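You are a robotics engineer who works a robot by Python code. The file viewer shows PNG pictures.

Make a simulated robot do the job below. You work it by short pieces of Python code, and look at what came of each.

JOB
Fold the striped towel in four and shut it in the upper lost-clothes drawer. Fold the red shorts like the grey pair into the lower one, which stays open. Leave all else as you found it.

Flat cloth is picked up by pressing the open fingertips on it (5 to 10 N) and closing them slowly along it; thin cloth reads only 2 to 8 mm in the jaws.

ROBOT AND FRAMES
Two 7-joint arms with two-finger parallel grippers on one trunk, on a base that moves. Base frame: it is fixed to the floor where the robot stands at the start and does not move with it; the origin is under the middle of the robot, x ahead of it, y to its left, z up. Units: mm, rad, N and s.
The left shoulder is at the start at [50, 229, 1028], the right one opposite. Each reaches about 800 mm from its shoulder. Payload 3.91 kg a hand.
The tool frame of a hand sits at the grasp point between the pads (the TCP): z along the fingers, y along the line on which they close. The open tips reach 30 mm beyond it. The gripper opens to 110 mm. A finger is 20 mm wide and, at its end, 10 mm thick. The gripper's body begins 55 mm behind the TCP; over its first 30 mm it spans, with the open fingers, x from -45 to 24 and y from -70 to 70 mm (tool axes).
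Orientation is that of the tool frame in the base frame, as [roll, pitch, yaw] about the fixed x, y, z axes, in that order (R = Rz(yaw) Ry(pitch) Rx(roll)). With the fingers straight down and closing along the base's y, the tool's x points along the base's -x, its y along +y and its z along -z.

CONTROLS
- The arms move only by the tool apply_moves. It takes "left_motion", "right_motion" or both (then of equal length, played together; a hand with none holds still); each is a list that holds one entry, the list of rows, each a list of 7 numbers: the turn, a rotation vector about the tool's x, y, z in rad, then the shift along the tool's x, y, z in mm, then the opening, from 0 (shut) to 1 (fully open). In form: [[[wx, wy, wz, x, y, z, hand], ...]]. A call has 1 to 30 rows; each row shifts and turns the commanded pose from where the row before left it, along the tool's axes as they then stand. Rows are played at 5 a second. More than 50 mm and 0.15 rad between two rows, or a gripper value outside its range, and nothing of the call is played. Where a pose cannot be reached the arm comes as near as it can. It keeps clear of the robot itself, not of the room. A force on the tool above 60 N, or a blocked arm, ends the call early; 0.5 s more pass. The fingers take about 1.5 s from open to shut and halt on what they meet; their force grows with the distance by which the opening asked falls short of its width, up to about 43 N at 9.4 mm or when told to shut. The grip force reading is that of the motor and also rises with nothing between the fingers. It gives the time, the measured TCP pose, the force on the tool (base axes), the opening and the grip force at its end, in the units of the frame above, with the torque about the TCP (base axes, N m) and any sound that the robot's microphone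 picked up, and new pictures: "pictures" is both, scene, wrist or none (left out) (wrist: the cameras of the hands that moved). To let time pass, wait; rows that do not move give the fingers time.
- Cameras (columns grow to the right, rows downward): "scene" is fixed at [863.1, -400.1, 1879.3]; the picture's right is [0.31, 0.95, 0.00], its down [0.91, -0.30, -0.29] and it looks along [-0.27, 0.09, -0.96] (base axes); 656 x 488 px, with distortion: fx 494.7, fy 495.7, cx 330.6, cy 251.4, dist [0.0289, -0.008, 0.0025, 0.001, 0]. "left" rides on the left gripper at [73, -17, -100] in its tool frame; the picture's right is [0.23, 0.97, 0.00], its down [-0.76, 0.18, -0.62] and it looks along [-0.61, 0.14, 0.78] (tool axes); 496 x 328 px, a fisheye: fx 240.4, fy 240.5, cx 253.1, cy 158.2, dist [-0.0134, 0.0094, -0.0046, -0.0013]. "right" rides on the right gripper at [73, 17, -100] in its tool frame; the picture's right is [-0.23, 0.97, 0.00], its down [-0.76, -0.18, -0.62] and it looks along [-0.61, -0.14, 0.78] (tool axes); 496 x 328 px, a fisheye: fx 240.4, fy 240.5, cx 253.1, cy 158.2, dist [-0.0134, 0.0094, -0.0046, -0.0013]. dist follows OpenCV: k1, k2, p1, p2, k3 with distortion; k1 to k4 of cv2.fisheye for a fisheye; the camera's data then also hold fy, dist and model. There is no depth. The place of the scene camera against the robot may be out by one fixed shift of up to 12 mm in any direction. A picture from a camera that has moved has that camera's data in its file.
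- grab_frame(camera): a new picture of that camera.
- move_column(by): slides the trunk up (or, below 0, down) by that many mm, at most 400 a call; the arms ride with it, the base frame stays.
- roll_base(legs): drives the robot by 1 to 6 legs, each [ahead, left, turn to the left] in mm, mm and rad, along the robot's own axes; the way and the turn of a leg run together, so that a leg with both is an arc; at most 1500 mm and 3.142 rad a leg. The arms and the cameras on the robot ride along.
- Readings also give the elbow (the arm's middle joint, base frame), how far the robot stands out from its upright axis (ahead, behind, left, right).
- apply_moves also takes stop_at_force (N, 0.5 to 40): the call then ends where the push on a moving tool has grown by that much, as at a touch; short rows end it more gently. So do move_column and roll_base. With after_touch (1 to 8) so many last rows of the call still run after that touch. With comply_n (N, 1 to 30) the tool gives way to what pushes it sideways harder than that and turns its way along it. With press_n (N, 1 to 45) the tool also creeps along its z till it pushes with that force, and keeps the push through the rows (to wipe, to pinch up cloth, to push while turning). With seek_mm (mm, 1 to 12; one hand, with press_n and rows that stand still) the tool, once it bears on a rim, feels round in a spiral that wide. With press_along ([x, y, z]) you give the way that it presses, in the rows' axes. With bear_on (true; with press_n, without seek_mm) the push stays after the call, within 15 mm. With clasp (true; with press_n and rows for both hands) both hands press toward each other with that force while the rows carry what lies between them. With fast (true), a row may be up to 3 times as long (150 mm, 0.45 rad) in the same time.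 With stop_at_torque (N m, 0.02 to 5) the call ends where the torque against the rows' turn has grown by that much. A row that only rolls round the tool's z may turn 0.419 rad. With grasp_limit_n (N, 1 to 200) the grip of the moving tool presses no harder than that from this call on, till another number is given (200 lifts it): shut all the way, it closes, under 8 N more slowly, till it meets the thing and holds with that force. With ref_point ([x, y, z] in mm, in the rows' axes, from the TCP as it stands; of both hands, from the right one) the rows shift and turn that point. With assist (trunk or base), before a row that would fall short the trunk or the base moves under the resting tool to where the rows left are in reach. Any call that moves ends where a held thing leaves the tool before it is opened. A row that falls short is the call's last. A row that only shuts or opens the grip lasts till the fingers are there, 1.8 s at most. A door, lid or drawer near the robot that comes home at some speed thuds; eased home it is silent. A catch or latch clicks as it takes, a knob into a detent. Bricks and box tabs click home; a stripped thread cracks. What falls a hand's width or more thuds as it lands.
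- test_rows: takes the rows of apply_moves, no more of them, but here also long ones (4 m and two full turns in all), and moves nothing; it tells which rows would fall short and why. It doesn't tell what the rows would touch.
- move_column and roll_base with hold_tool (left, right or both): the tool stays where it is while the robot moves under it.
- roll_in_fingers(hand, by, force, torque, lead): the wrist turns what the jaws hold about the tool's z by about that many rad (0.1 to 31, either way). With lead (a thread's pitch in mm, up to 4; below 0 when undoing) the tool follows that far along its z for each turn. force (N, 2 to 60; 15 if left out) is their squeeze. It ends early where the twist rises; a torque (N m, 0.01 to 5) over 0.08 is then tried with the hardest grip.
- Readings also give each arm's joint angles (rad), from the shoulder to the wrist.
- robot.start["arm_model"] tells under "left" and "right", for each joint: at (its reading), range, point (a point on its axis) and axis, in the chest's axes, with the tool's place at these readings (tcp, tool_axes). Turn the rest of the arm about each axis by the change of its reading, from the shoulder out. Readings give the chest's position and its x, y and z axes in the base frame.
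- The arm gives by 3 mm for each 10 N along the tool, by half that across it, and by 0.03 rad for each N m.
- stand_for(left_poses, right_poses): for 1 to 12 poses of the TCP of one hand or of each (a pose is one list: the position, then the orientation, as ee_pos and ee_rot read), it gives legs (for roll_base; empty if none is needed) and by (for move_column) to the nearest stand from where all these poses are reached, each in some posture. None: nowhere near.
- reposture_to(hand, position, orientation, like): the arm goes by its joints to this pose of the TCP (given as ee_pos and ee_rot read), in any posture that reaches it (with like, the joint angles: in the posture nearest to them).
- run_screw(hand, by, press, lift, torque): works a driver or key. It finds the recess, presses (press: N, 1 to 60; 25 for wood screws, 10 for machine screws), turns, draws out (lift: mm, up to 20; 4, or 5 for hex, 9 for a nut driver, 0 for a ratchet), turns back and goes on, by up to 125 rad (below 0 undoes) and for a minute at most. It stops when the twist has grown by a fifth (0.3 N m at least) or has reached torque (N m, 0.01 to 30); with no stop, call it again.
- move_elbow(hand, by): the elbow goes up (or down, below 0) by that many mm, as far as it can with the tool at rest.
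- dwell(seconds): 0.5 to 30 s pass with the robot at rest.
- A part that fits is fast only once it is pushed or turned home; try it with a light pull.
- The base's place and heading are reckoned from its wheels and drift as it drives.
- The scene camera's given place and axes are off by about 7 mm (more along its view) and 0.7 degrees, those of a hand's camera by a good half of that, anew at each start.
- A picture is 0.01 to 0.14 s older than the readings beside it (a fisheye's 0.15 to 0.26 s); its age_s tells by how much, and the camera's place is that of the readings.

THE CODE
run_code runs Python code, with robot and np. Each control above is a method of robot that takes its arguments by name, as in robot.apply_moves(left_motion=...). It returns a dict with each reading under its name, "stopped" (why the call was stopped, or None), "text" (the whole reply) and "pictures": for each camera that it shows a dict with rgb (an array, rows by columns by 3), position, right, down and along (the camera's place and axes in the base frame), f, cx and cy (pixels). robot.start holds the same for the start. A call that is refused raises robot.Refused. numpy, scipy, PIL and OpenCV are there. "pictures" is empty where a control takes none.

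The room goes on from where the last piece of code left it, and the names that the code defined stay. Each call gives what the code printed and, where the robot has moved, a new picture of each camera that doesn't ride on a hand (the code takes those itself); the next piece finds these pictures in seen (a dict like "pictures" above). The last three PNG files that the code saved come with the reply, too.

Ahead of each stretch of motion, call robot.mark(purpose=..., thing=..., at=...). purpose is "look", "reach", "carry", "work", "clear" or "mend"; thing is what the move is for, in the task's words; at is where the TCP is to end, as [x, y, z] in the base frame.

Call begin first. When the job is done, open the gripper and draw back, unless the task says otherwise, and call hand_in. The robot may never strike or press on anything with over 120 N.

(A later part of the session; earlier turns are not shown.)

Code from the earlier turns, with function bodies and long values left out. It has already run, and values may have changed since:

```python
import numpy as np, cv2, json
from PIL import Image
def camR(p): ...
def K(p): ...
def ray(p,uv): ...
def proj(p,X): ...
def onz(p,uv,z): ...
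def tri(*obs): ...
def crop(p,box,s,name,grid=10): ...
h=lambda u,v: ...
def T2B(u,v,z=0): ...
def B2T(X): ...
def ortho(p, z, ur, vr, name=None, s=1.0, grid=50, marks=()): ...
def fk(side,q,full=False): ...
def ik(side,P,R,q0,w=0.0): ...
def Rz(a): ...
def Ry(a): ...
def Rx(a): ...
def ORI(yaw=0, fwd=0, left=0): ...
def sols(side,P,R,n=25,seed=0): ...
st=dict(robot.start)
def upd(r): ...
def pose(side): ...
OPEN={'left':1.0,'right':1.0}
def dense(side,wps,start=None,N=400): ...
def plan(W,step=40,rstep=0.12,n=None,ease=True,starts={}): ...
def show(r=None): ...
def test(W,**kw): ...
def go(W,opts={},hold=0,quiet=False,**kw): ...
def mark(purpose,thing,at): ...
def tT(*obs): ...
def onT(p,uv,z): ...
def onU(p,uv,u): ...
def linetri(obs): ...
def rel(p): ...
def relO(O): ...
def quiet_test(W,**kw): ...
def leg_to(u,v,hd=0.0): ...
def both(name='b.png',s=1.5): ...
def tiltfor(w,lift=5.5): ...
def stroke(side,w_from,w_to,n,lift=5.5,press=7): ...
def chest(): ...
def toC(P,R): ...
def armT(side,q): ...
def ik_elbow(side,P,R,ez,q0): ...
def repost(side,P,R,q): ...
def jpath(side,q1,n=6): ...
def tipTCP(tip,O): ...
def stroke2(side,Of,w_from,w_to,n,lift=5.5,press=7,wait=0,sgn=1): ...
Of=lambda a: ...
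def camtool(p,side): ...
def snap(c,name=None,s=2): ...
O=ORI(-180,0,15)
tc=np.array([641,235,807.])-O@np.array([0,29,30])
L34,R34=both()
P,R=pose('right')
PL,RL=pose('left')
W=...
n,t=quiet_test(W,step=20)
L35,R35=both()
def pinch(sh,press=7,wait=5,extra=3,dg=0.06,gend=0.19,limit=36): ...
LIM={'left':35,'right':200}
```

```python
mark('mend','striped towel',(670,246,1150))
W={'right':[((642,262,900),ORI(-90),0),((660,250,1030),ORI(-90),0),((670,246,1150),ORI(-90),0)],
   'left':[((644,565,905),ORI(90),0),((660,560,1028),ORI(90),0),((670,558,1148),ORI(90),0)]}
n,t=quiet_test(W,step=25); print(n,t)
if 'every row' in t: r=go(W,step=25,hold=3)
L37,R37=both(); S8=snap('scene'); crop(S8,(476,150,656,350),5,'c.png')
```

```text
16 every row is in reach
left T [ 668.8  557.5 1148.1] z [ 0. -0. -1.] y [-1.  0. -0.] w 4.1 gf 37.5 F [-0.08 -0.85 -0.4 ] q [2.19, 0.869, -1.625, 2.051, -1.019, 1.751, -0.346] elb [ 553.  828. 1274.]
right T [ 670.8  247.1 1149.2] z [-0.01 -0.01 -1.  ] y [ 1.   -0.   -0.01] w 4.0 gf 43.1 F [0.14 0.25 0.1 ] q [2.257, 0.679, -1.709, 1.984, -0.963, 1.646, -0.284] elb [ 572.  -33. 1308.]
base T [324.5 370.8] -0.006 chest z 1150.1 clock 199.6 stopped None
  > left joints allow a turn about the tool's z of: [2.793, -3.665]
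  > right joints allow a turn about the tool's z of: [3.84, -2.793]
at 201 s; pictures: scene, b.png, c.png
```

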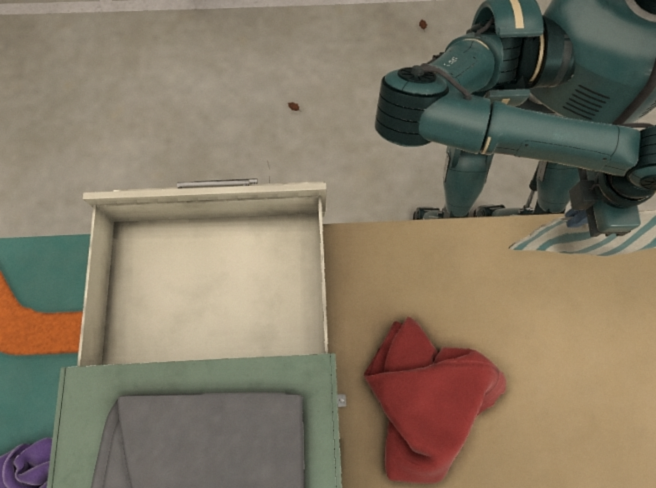

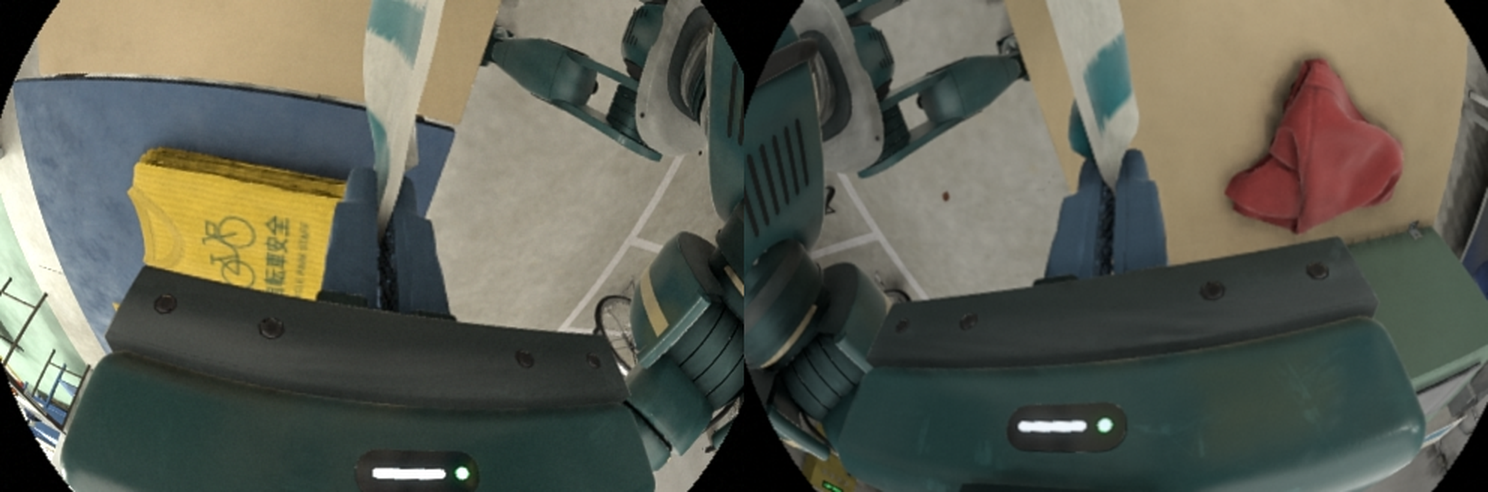

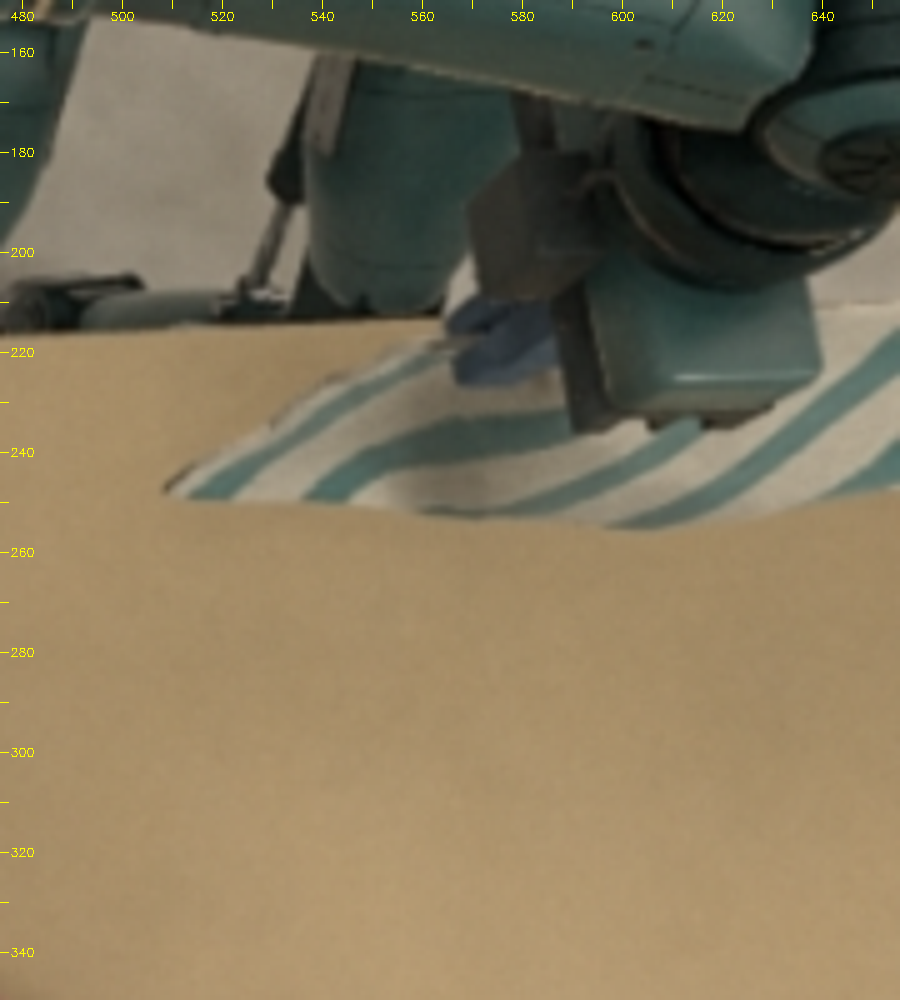

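```python
pts=[(682,1108),(722,1083),(780,1022),(835,962)]
mark('work','striped towel',(835,247,962))
W={'right':[((u,247,z),ORI(-90),0) for u,z in pts],'left':[((u-1,557,z-1),ORI(90),0) for u,z in pts]}
n,t=quiet_test(W,step=18); print(n,t)
if 'every row' in t: r=go(W,step=18)
L38,R38=both(); S8=snap('scene')
a=ortho(L38,806,(600,900),(430,650),s=2.5,grid=25); b=ortho(R38,806,(600,900),(160,380),s=2.5,grid=25)
Image.fromarray(np.hstack([a,b])).save('a.png'); crop(S8,(476,200,656,380),5,'c.png')
```

```text
17 every row is in reach
left T [834.2 557.5 960.5] z [ 0.    0.01 -1.  ] y [-1.  0. -0.] w 4.1 gf 37.4 F [-0.06 -0.53 -0.5 ] q [1.768, 0.648, -1.85, 1.571, -1.417, 1.417, -0.675] elb [ 632.  776. 1194.]
right T [836. 248. 962.] z [ 0.    0.01 -1.  ] y [1.   0.01 0.  ] w 4.0 gf 42.6 F [ 0.15 -0.17  0.5 ] q [1.822, 0.487, -1.927, 1.513, -1.326, 1.342, -0.621] elb [ 649.   17. 1212.]
base T [324.5 370.8] -0.006 chest z 1148.6 clock 204.8 stopped None
  > left joints allow a turn about the tool's z of: [2.269, -3.665]
  > right joints allow a turn about the tool's z of: [3.84, -2.269]
at 206 s; pictures: scene, b.png, a.png, c.png
```

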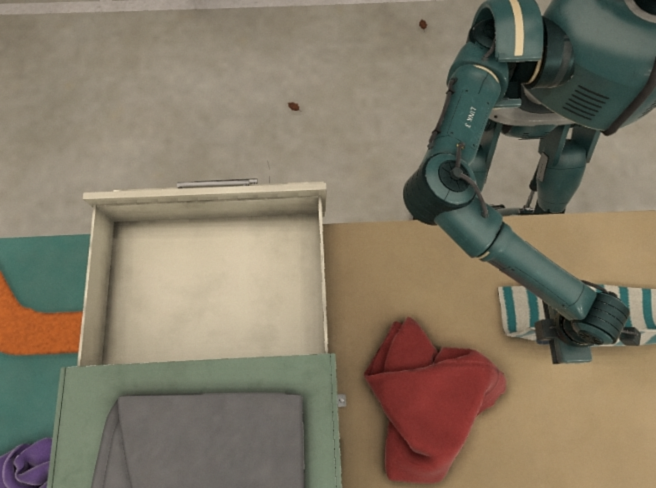

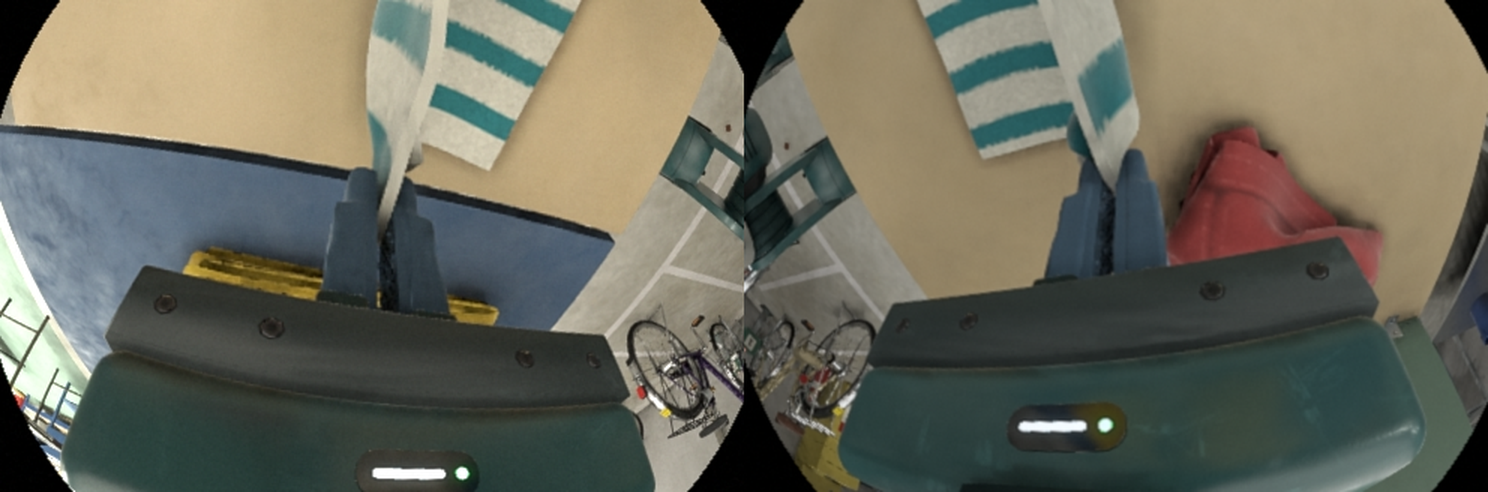

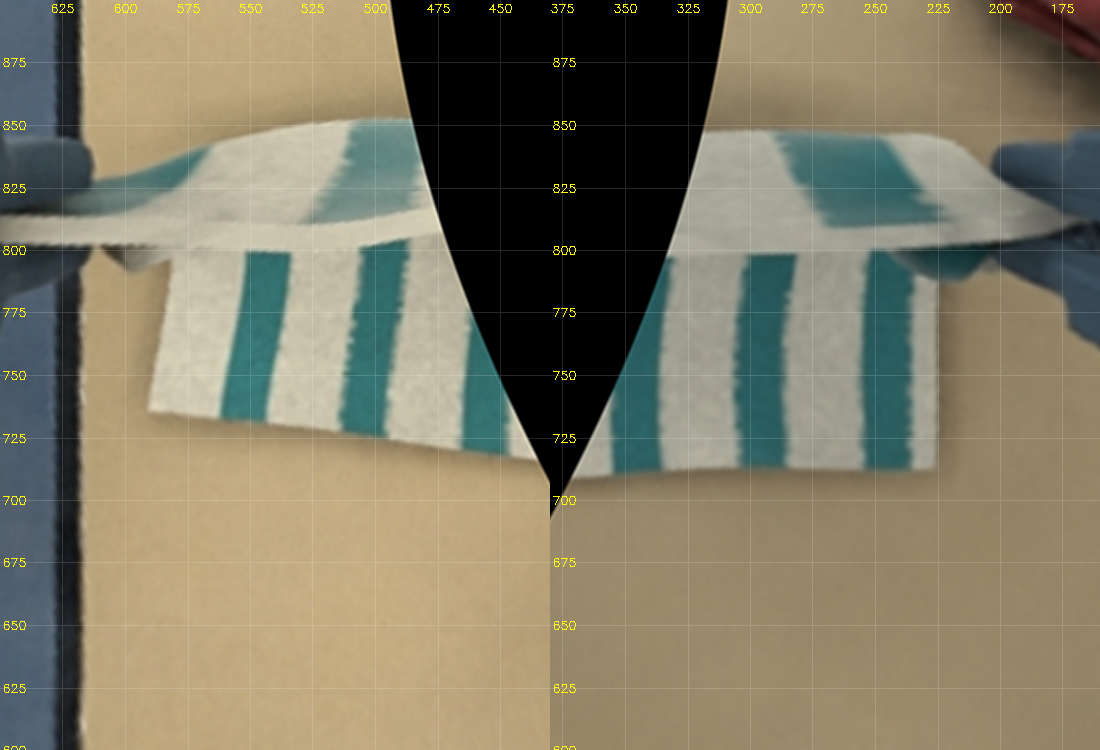

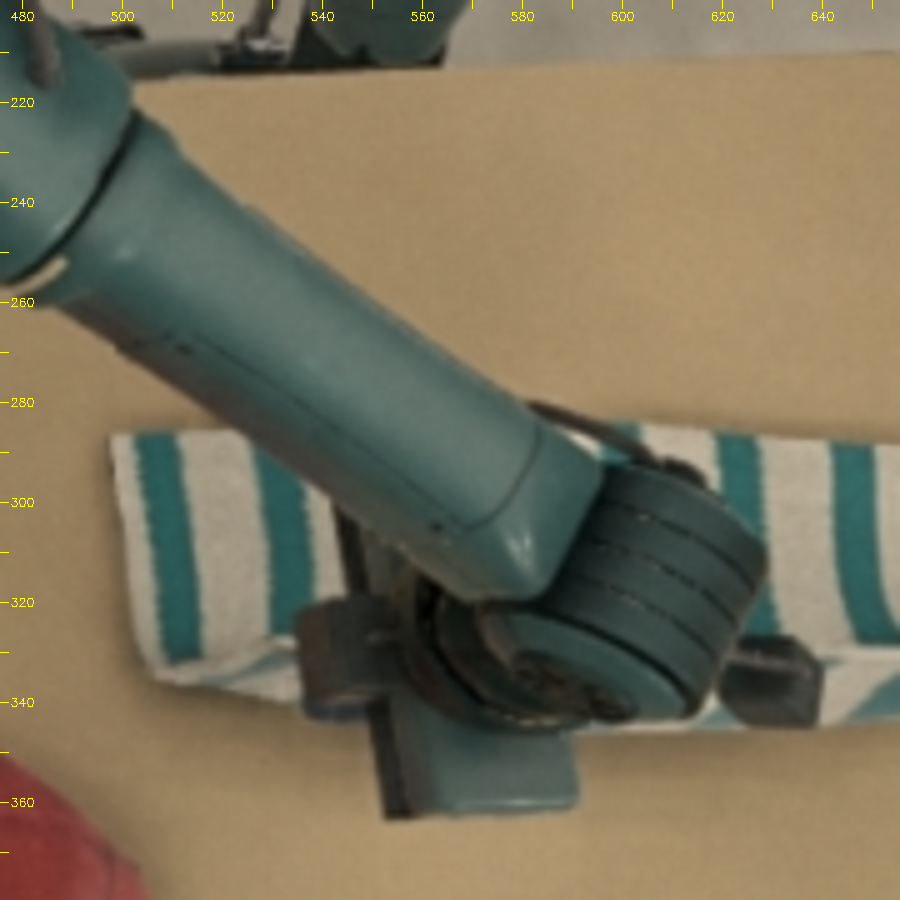

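```python
arc=[(868,902,0),(850,905,8),(800,893,18),(755,850,28),(734,822,32)]   # tip u, tip z, tilt
W={'right':[(tipTCP((u,247,z),ORI(-90,f)),ORI(-90,f),0) for u,z,f in arc],
   'left':[(tipTCP((u+4*(i+1),558,z-1),ORI(90,f)),ORI(90,f),0) for i,(u,z,f) in enumerate(arc)]}
n,t=quiet_test(W,step=18); print(n,t)
if 'every row' in t:
    mark('work','striped towel',W['right'][-1][0]); r=go(W,step=18)
L39,R39=both(); S8=snap('scene')
a=ortho(L39,810,(630,930),(430,650),s=2.5,grid=25); b=ortho(R39,810,(630,930),(160,380),s=2.5,grid=25)
Image.fromarray(np.hstack([a,b])).save('a.png'); crop(S8,(476,200,656,380),5,'c.png')
```

```text
16 every row is in reach
left T [737.4 557.4 847.8] z [ 0.53 -0.01 -0.85] y [-0.85 -0.   -0.53] w 4.0 gf 36.9 F [-0.23 -0.68  0.  ] q [1.55, 0.867, -2.096, 2.251, -2.548, 1.169, 0.14] elb [ 591.  829. 1133.]
right T [718.4 247.5 847.7] z [ 0.53 -0.   -0.85] y [ 0.85 -0.    0.53] w 3.8 gf 42.4 F [0.47 0.96 0.3 ] q [1.674, 0.572, -2.231, 2.255, -2.496, 1.225, 0.422] elb [ 643.   -9. 1163.]
base T [324.5 370.8] -0.006 chest z 1147.9 clock 209.3 stopped None
  > left joints allow a turn about the tool's z of: [3.491, -3.665]
  > right joints allow a turn about the tool's z of: [3.316, -3.665]
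at 209 s; pictures: scene, b.png, a.png, c.png
```

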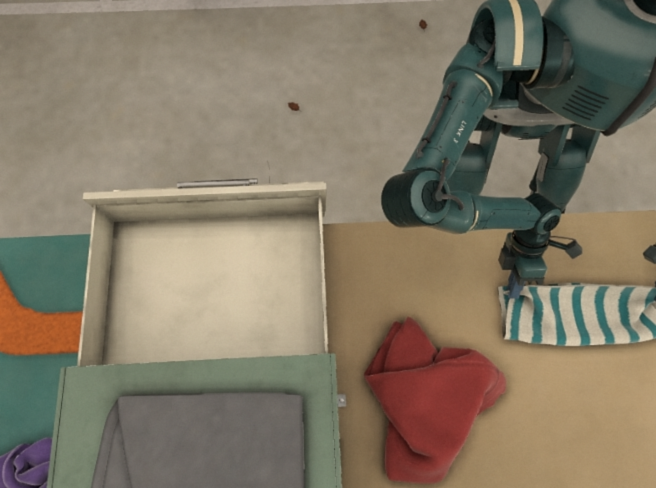

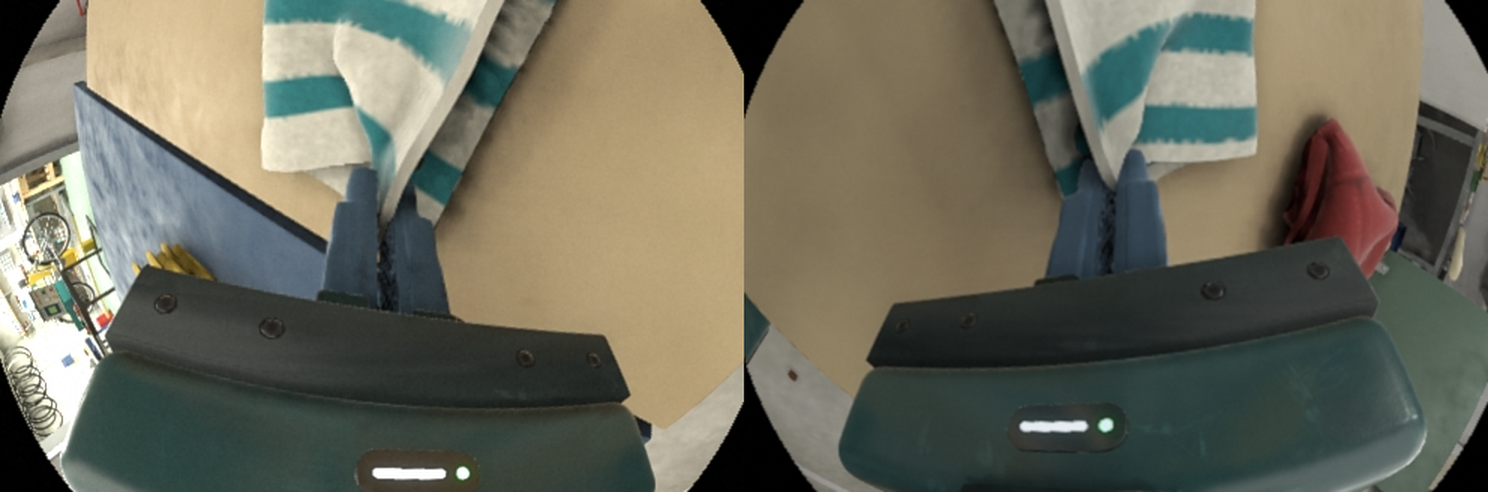

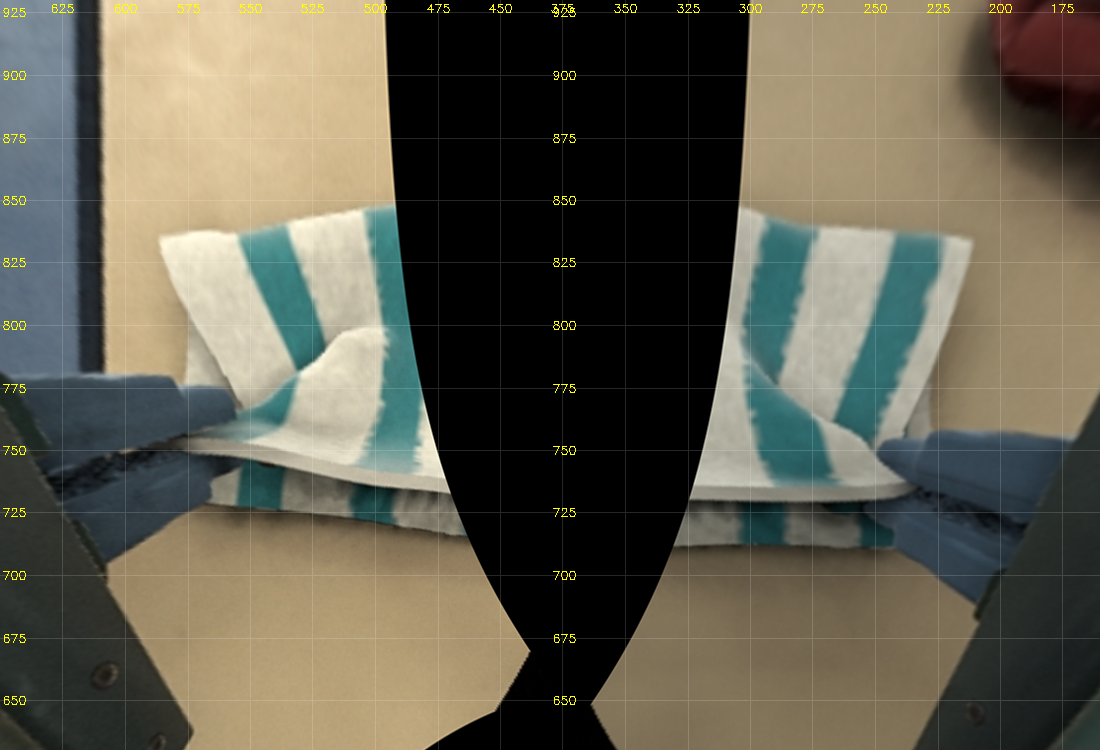

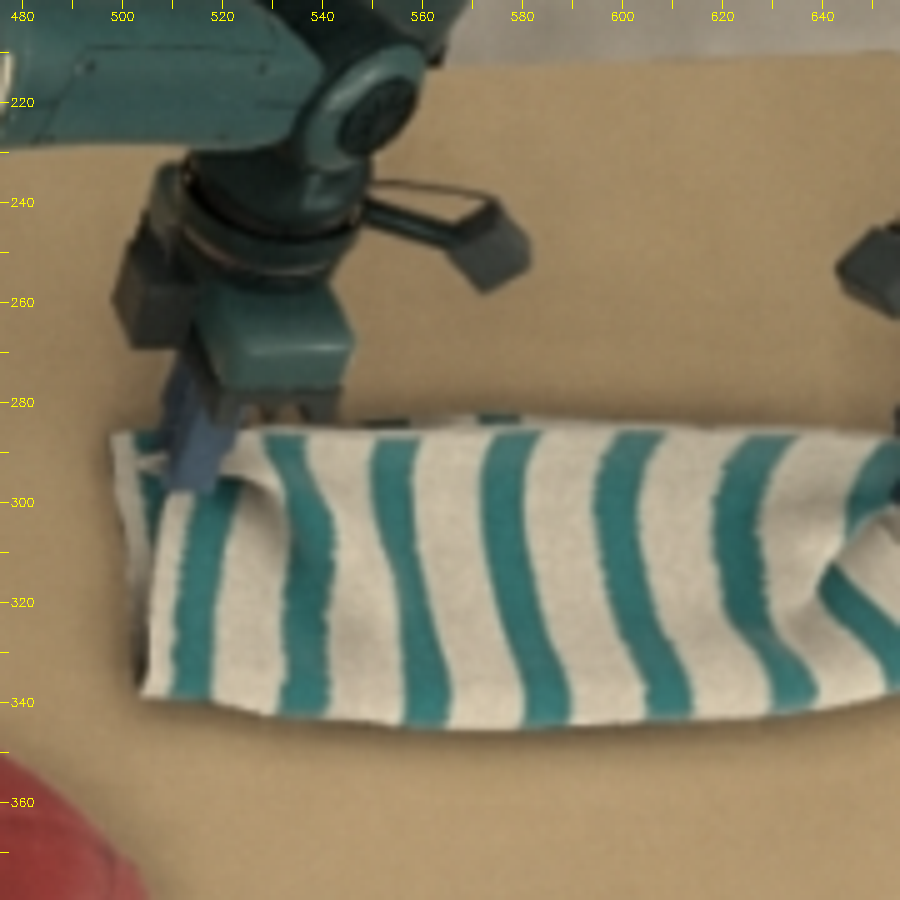

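```python
P,R=pose('right'); PL,RL=pose('left')
W={'right':[(P+[-2,-2,8],ORI(-90,28),0.35),(P+[-8,-14,30],ORI(-90,20),0.45),((745,228,915),ORI(-90,0),0.45)],
   'left':[(PL+[-2,2,8],ORI(90,28),0.35),(PL+[-8,14,30],ORI(90,20),0.45),((765,585,915),ORI(90,0),0.45)]}
n,t=quiet_test(W,step=18); print(n,t)
if 'every row' in t:
    mark('clear','striped towel',(745,228,915)); r=go(W,step=18)
L40,R40=both(); S8=snap('scene')
a=ortho(L40,812,(630,930),(430,650),s=2.5,grid=25); b=ortho(R40,812,(630,930),(160,380),s=2.5,grid=25)
Image.fromarray(np.hstack([a,b])).save('a.png'); crop(S8,(476,200,656,380),5,'c.png')
```

```text
9 every row is in reach
left T [765.9 584.5 915.1] z [-0.  0. -1.] y [-1. -0.  0.] w 49.8 gf 0.1 F [ 0.18 -0.68 -0.2 ] q [1.77, 0.827, -1.969, 1.876, -1.515, 1.297, -0.55] elb [ 598.  820. 1186.]
right T [744.9 227.9 915.3] z [ 0. -0. -1.] y [1. 0. 0.] w 49.6 gf 0.1 F [ 0.15 -0.17  0.3 ] q [1.873, 0.634, -2.089, 1.929, -1.454, 1.178, -0.368] elb [ 625.  -24. 1218.]
base T [324.4 370.8] -0.006 chest z 1149.7 clock 211.7 stopped None
  > left joints allow a turn about the tool's z of: [2.443, -3.491]
  > right joints allow a turn about the tool's z of: [3.491, -2.618]
at 212 s; pictures: scene, b.png, a.png, c.png
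```

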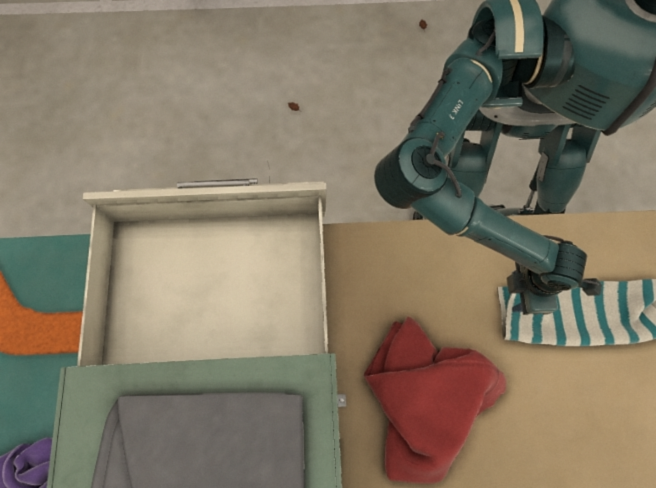

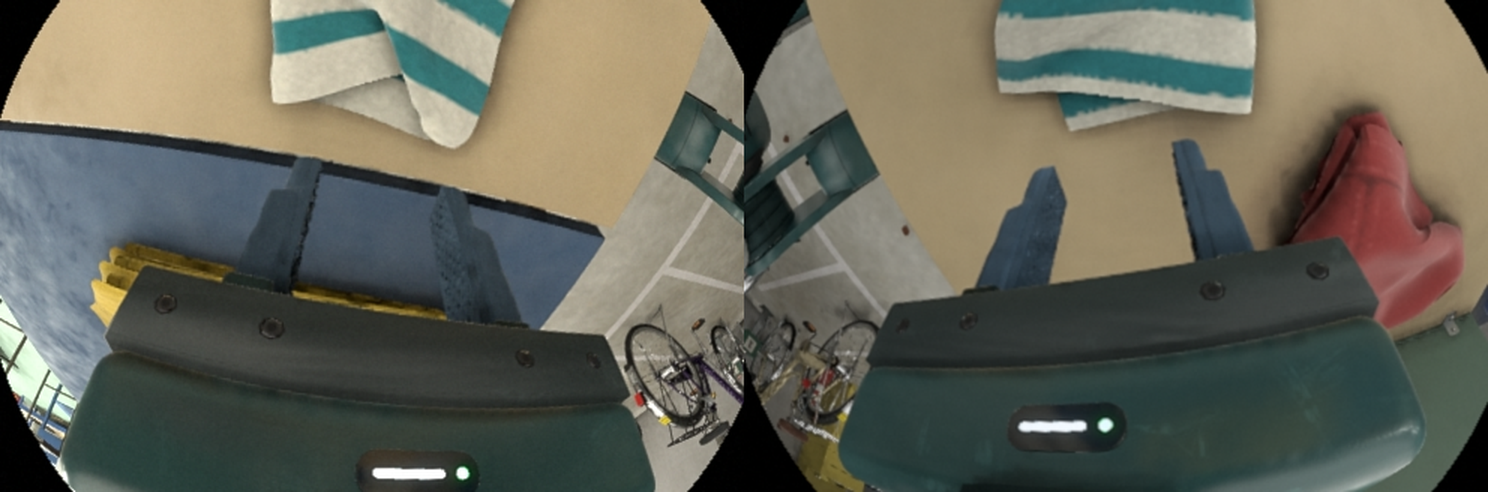

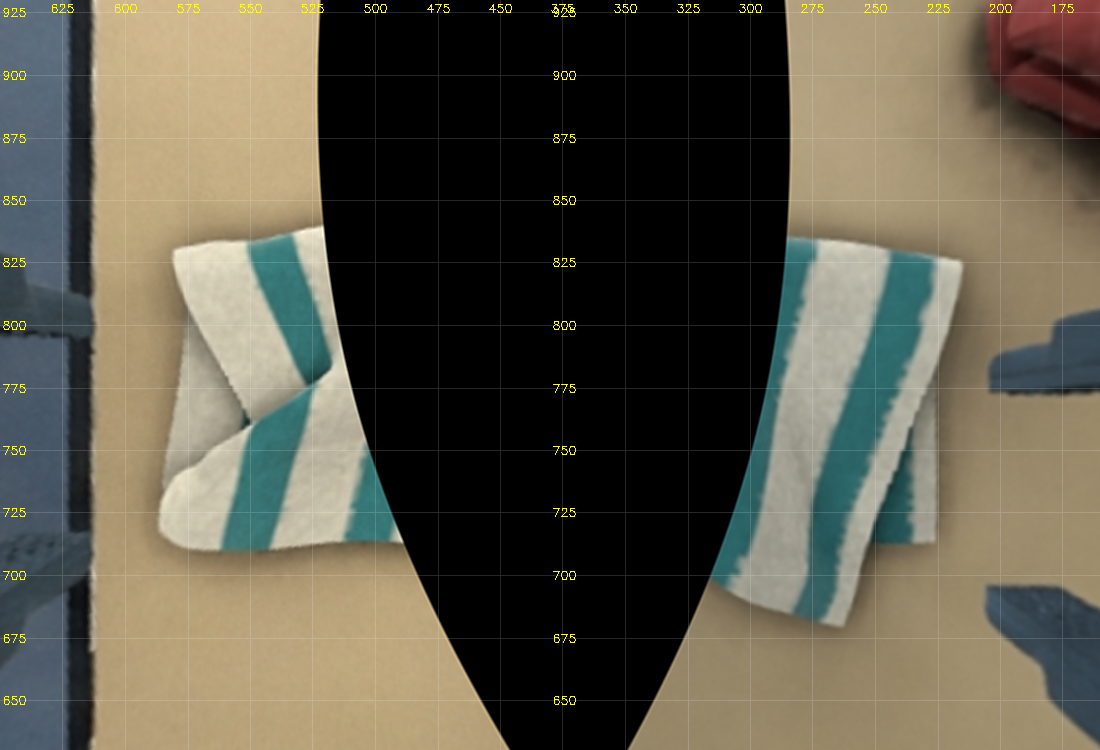

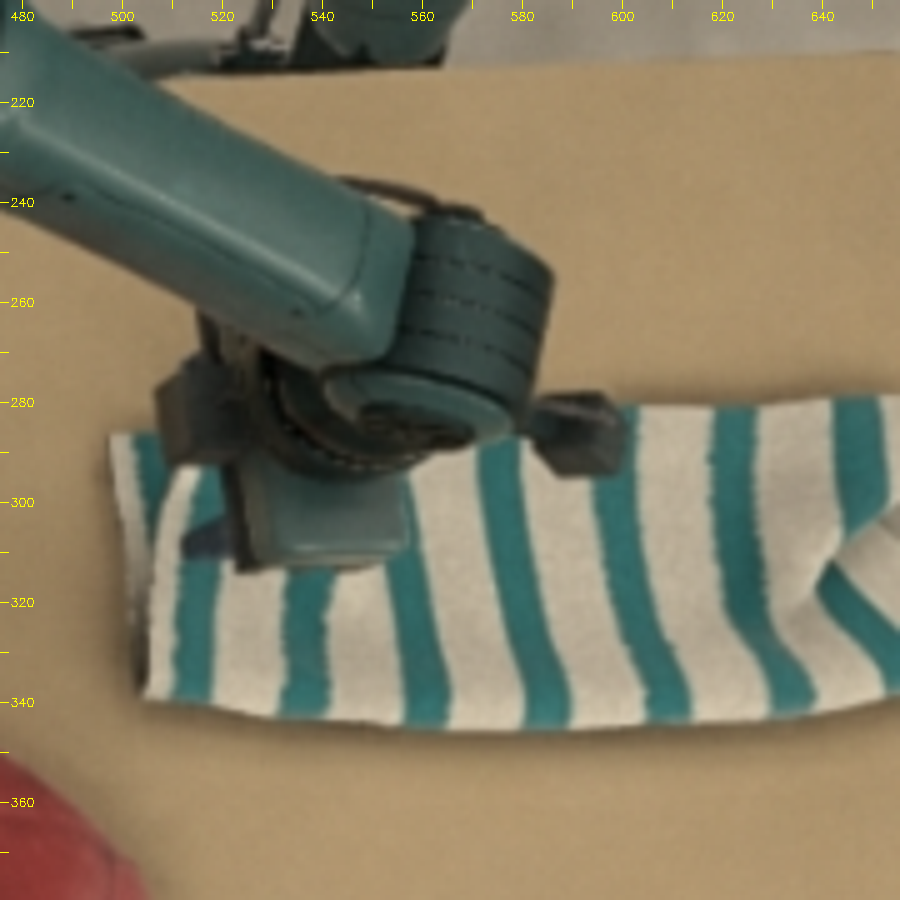

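```python
W={'right':[((698,284,872),ORI(0),0.345)],'left':[((715,560,872),ORI(0),0.345)]}
n,t=quiet_test(W,step=20); print(n,t)
if 'every row' in t:
    mark('mend','striped towel',(698,284,836)); r=go(W,step=20)
L41,R41=both(); S8=snap('scene')
a=ortho(L41,808,(640,870),(420,620),s=3.5,grid=25); b=ortho(R41,808,(640,870),(200,400),s=3.5,grid=25)
Image.fromarray(np.hstack([a,b])).save('a.png')
```

```text
16 every row is in reach
left T [715.  560.3 870.6] z [ 0. -0. -1.] y [ 0.  1. -0.] w 37.8 gf 0.1 F [-0.11 -0.34  0.  ] q [1.707, 0.817, -2.035, 2.047, -1.66, 1.201, -1.913] elb [ 602.  817. 1170.]
right T [698.2 283.8 872. ] z [ 0.  0. -1.] y [-0.  1.  0.] w 37.6 gf 0.1 F [ 0.15 -0.17  0.3 ] q [1.766, 0.482, -2.084, 2.007, -1.588, 1.117, -1.662] elb [ 653.   18. 1193.]
base T [324.5 370.8] -0.006 chest z 1148.0 clock 215.3 stopped None
  > left joints allow a turn about the tool's z of: [1.047, -4.887]
  > right joints allow a turn about the tool's z of: [4.538, -1.222]
at 215 s; pictures: scene, b.png, a.png
```

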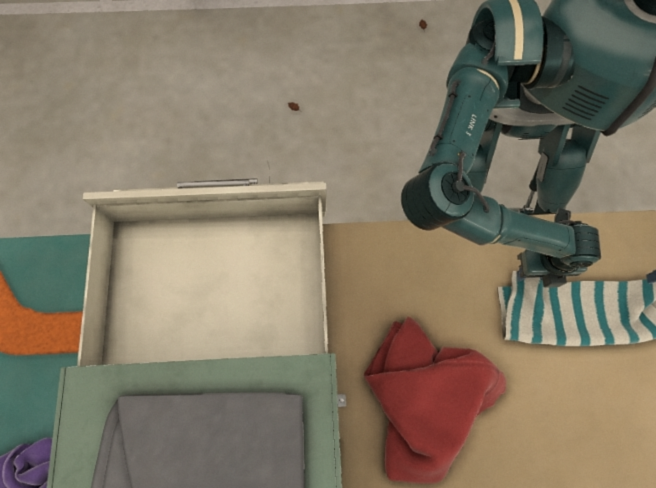

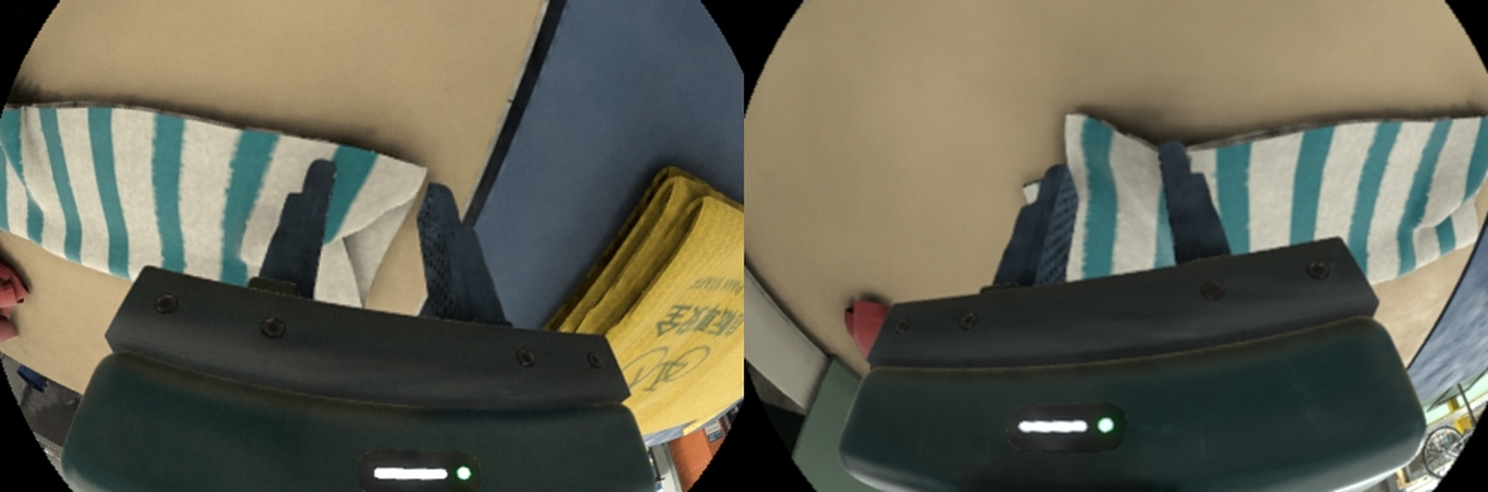

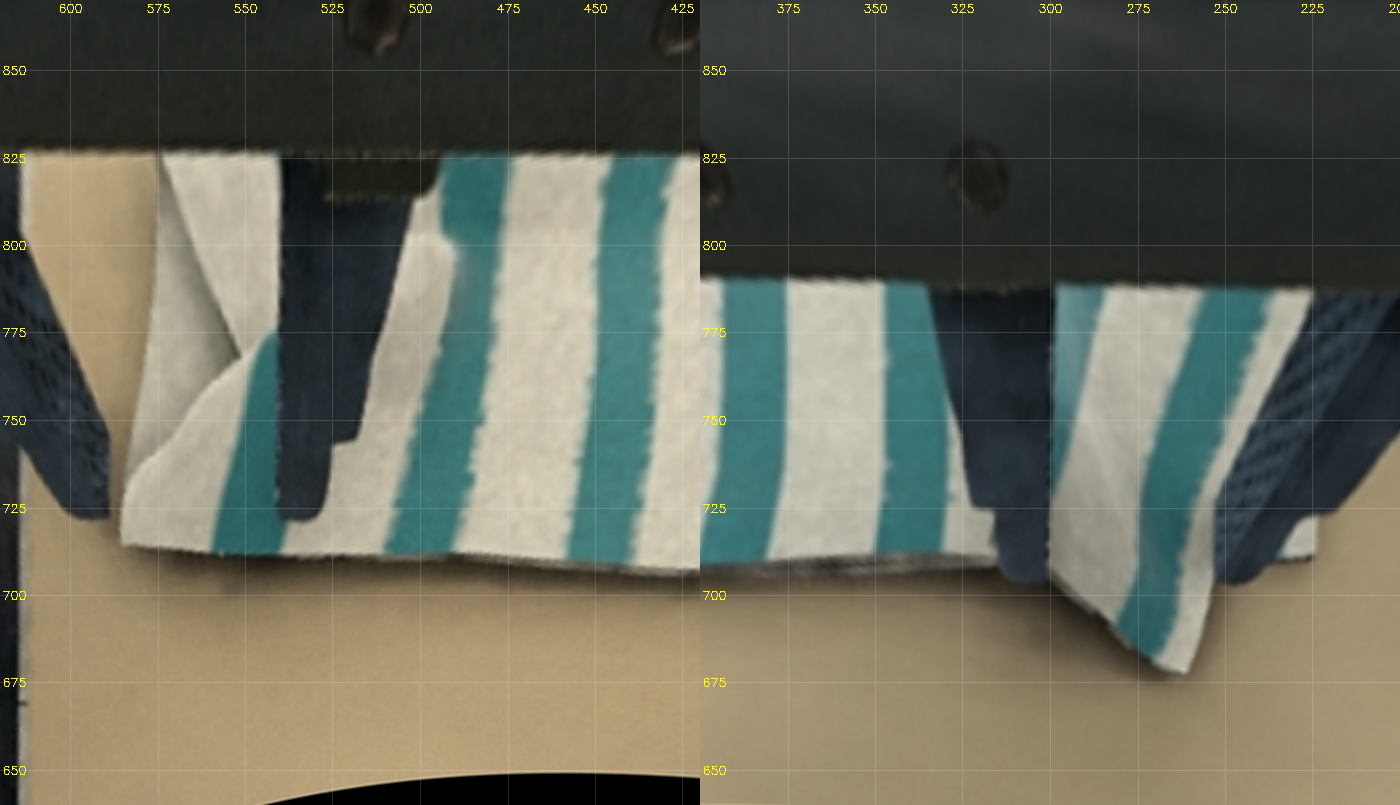

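```python
r=go({'right':[((693,276,858),ORI(0),0.42),((693,276,838),ORI(0),0.42)]},step=15,quiet=True)
pinch({'right':(0,-4,0)},press=6,wait=4,dg=0.06)
R42=snap('right','b.png')
```

```text
left T [714.5 560.4 871.1] z [ 0. -0. -1.] y [-0.  1. -0.] w 37.8 gf 0.0 F [ 0.18 -0.26 -0.3 ] q [1.707, 0.817, -2.035, 2.049, -1.66, 1.201, -1.911] elb [ 602.  817. 1170.]
right T [693.2 272.7 834.7] z [ 0.01  0.01 -1.  ] y [0.   1.   0.01] w 4.0 gf 42.9 F [0.78 0.94 6.8 ] q [1.691, 0.499, -2.135, 2.002, -1.696, 1.061, -1.635] elb [ 653.   13. 1171.]
base T [324.5 370.8] -0.006 chest z 1148.1 clock 219.9 stopped None
  > right joints allow a turn about the tool's z of: [4.712, -1.222]
at 220 s; pictures: scene, b.png
```

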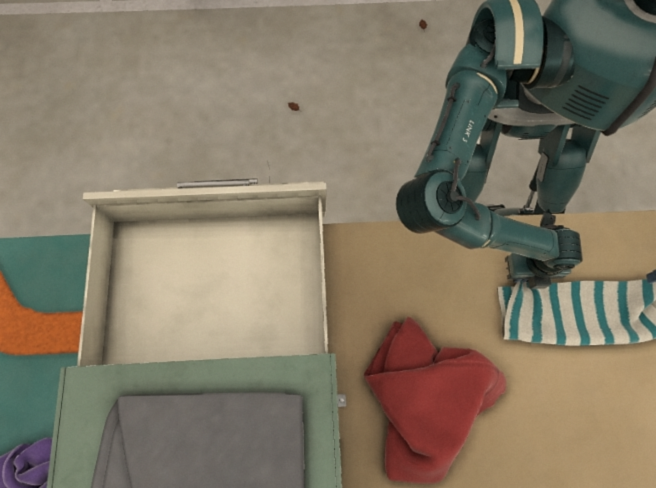

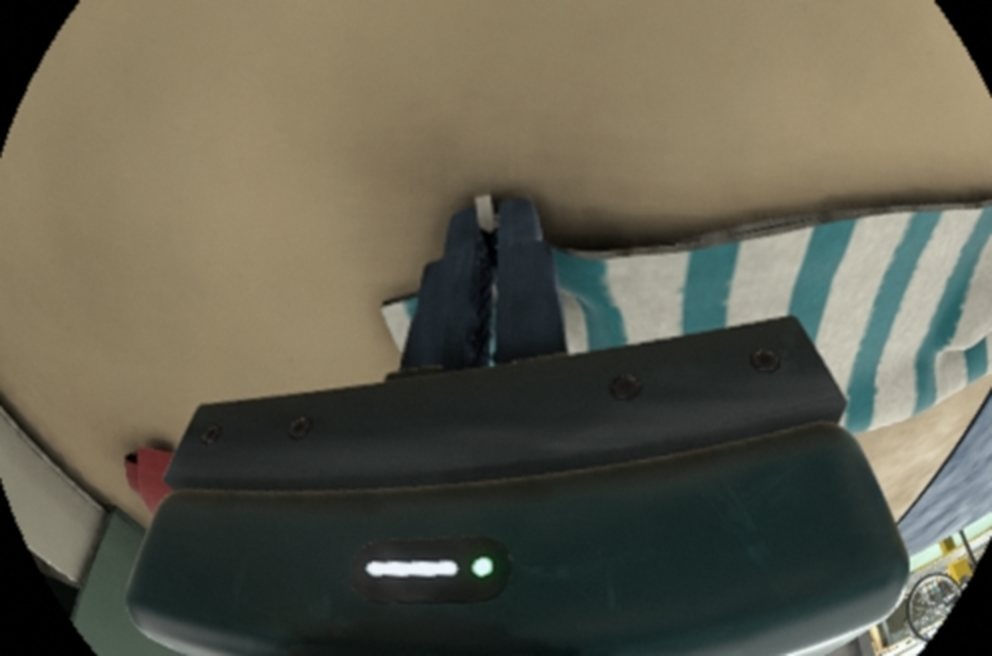

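```python
mark('mend','striped towel',(727,243,846))
W={'right':[((712,268,872),ORI(0),0),((752,260,895),ORI(0,-6),0),((785,254,892),ORI(0,-10),0),((752,247,872),ORI(0,0),0),((727,243,848),ORI(0,0),0)]}
n,t=quiet_test(W,step=15); print(n,t)
if 'every row' in t: r=go(W,step=15)
R43=snap('right','b.png'); S8=snap('scene'); ortho(S8,810,(640,900),(180,560),'a.png',s=3,grid=25);
```

```text
16 every row is in reach
left T [714.6 560.1 871. ] z [ 0. -0. -1.] y [-0.  1. -0.] w 37.8 gf 0.1 F [-0.02 -0.32 -0.2 ] q [1.707, 0.817, -2.035, 2.049, -1.662, 1.201, -1.911] elb [ 602.  817. 1170.]
right T [726.4 241.8 845.4] z [-0.01 -0.01 -1.  ] y [ 0.    1.   -0.01] w 3.8 gf 43.3 F [ 0.46 -0.18  0.8 ] q [1.716, 0.574, -2.128, 1.92, -1.613, 1.087, -1.822] elb [ 642.   -8. 1177.]
base T [324.5 370.8] -0.006 chest z 1148.5 clock 223.4 stopped None
  > right joints allow a turn about the tool's z of: [4.712, -1.047]
at 223 s; pictures: scene, b.png, a.png
```

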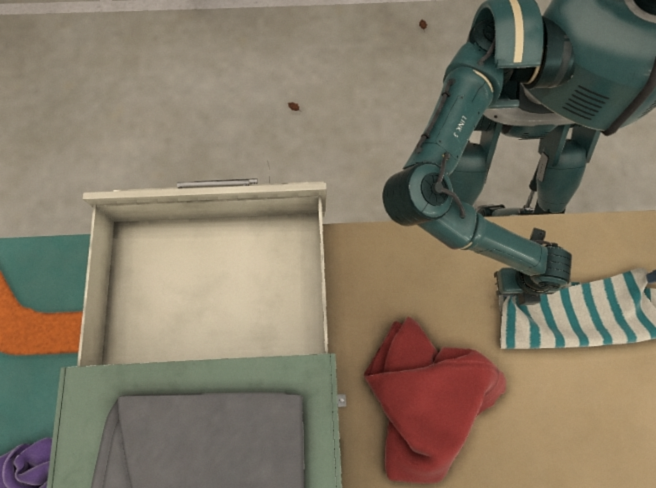

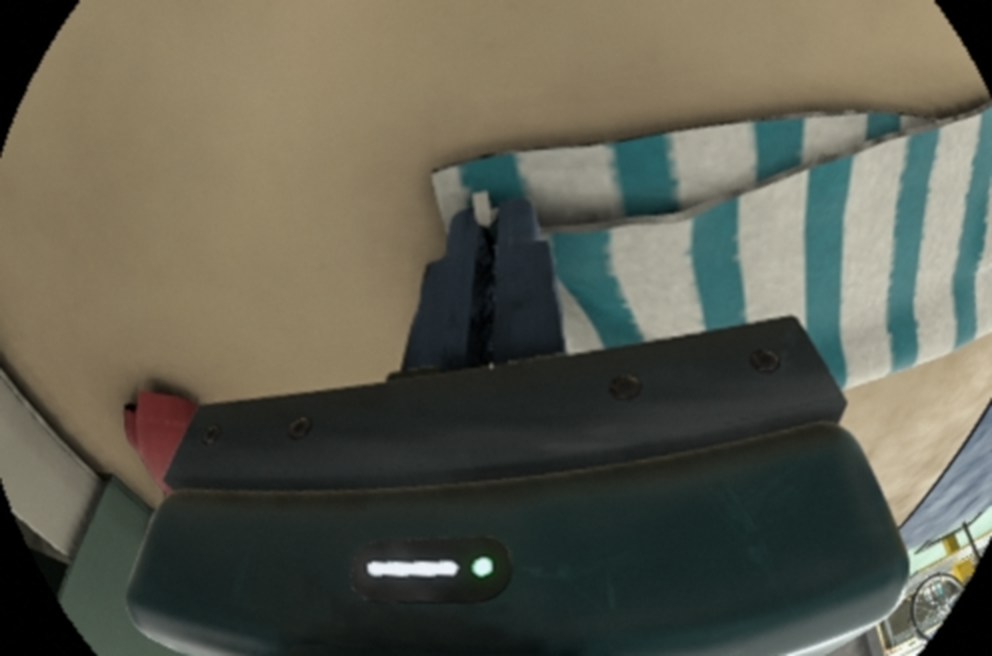

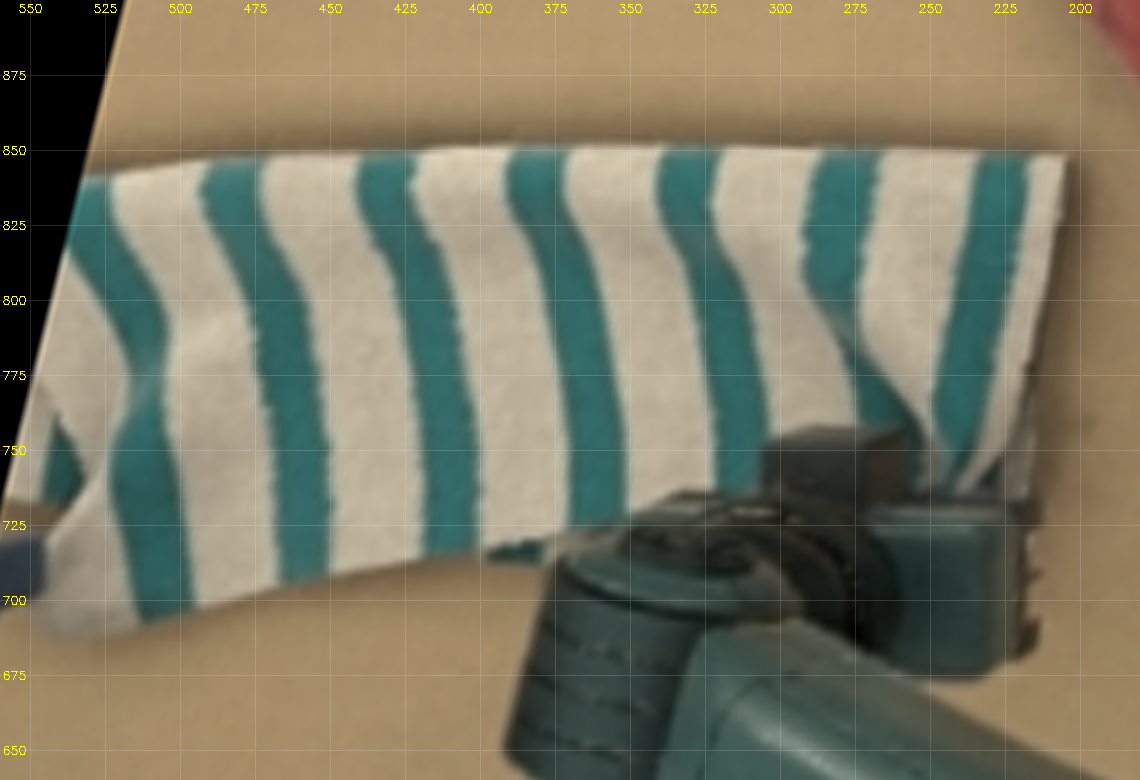

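```python
L43=snap('left','b.png'); ortho(L43,808,(640,870),(420,620),'a.png',s=4,grid=25); ortho(R43,808,(640,870),(200,400),'c.png',s=4,grid=25);
```

```text
at 223 s; pictures: b.png, a.png, c.png
```

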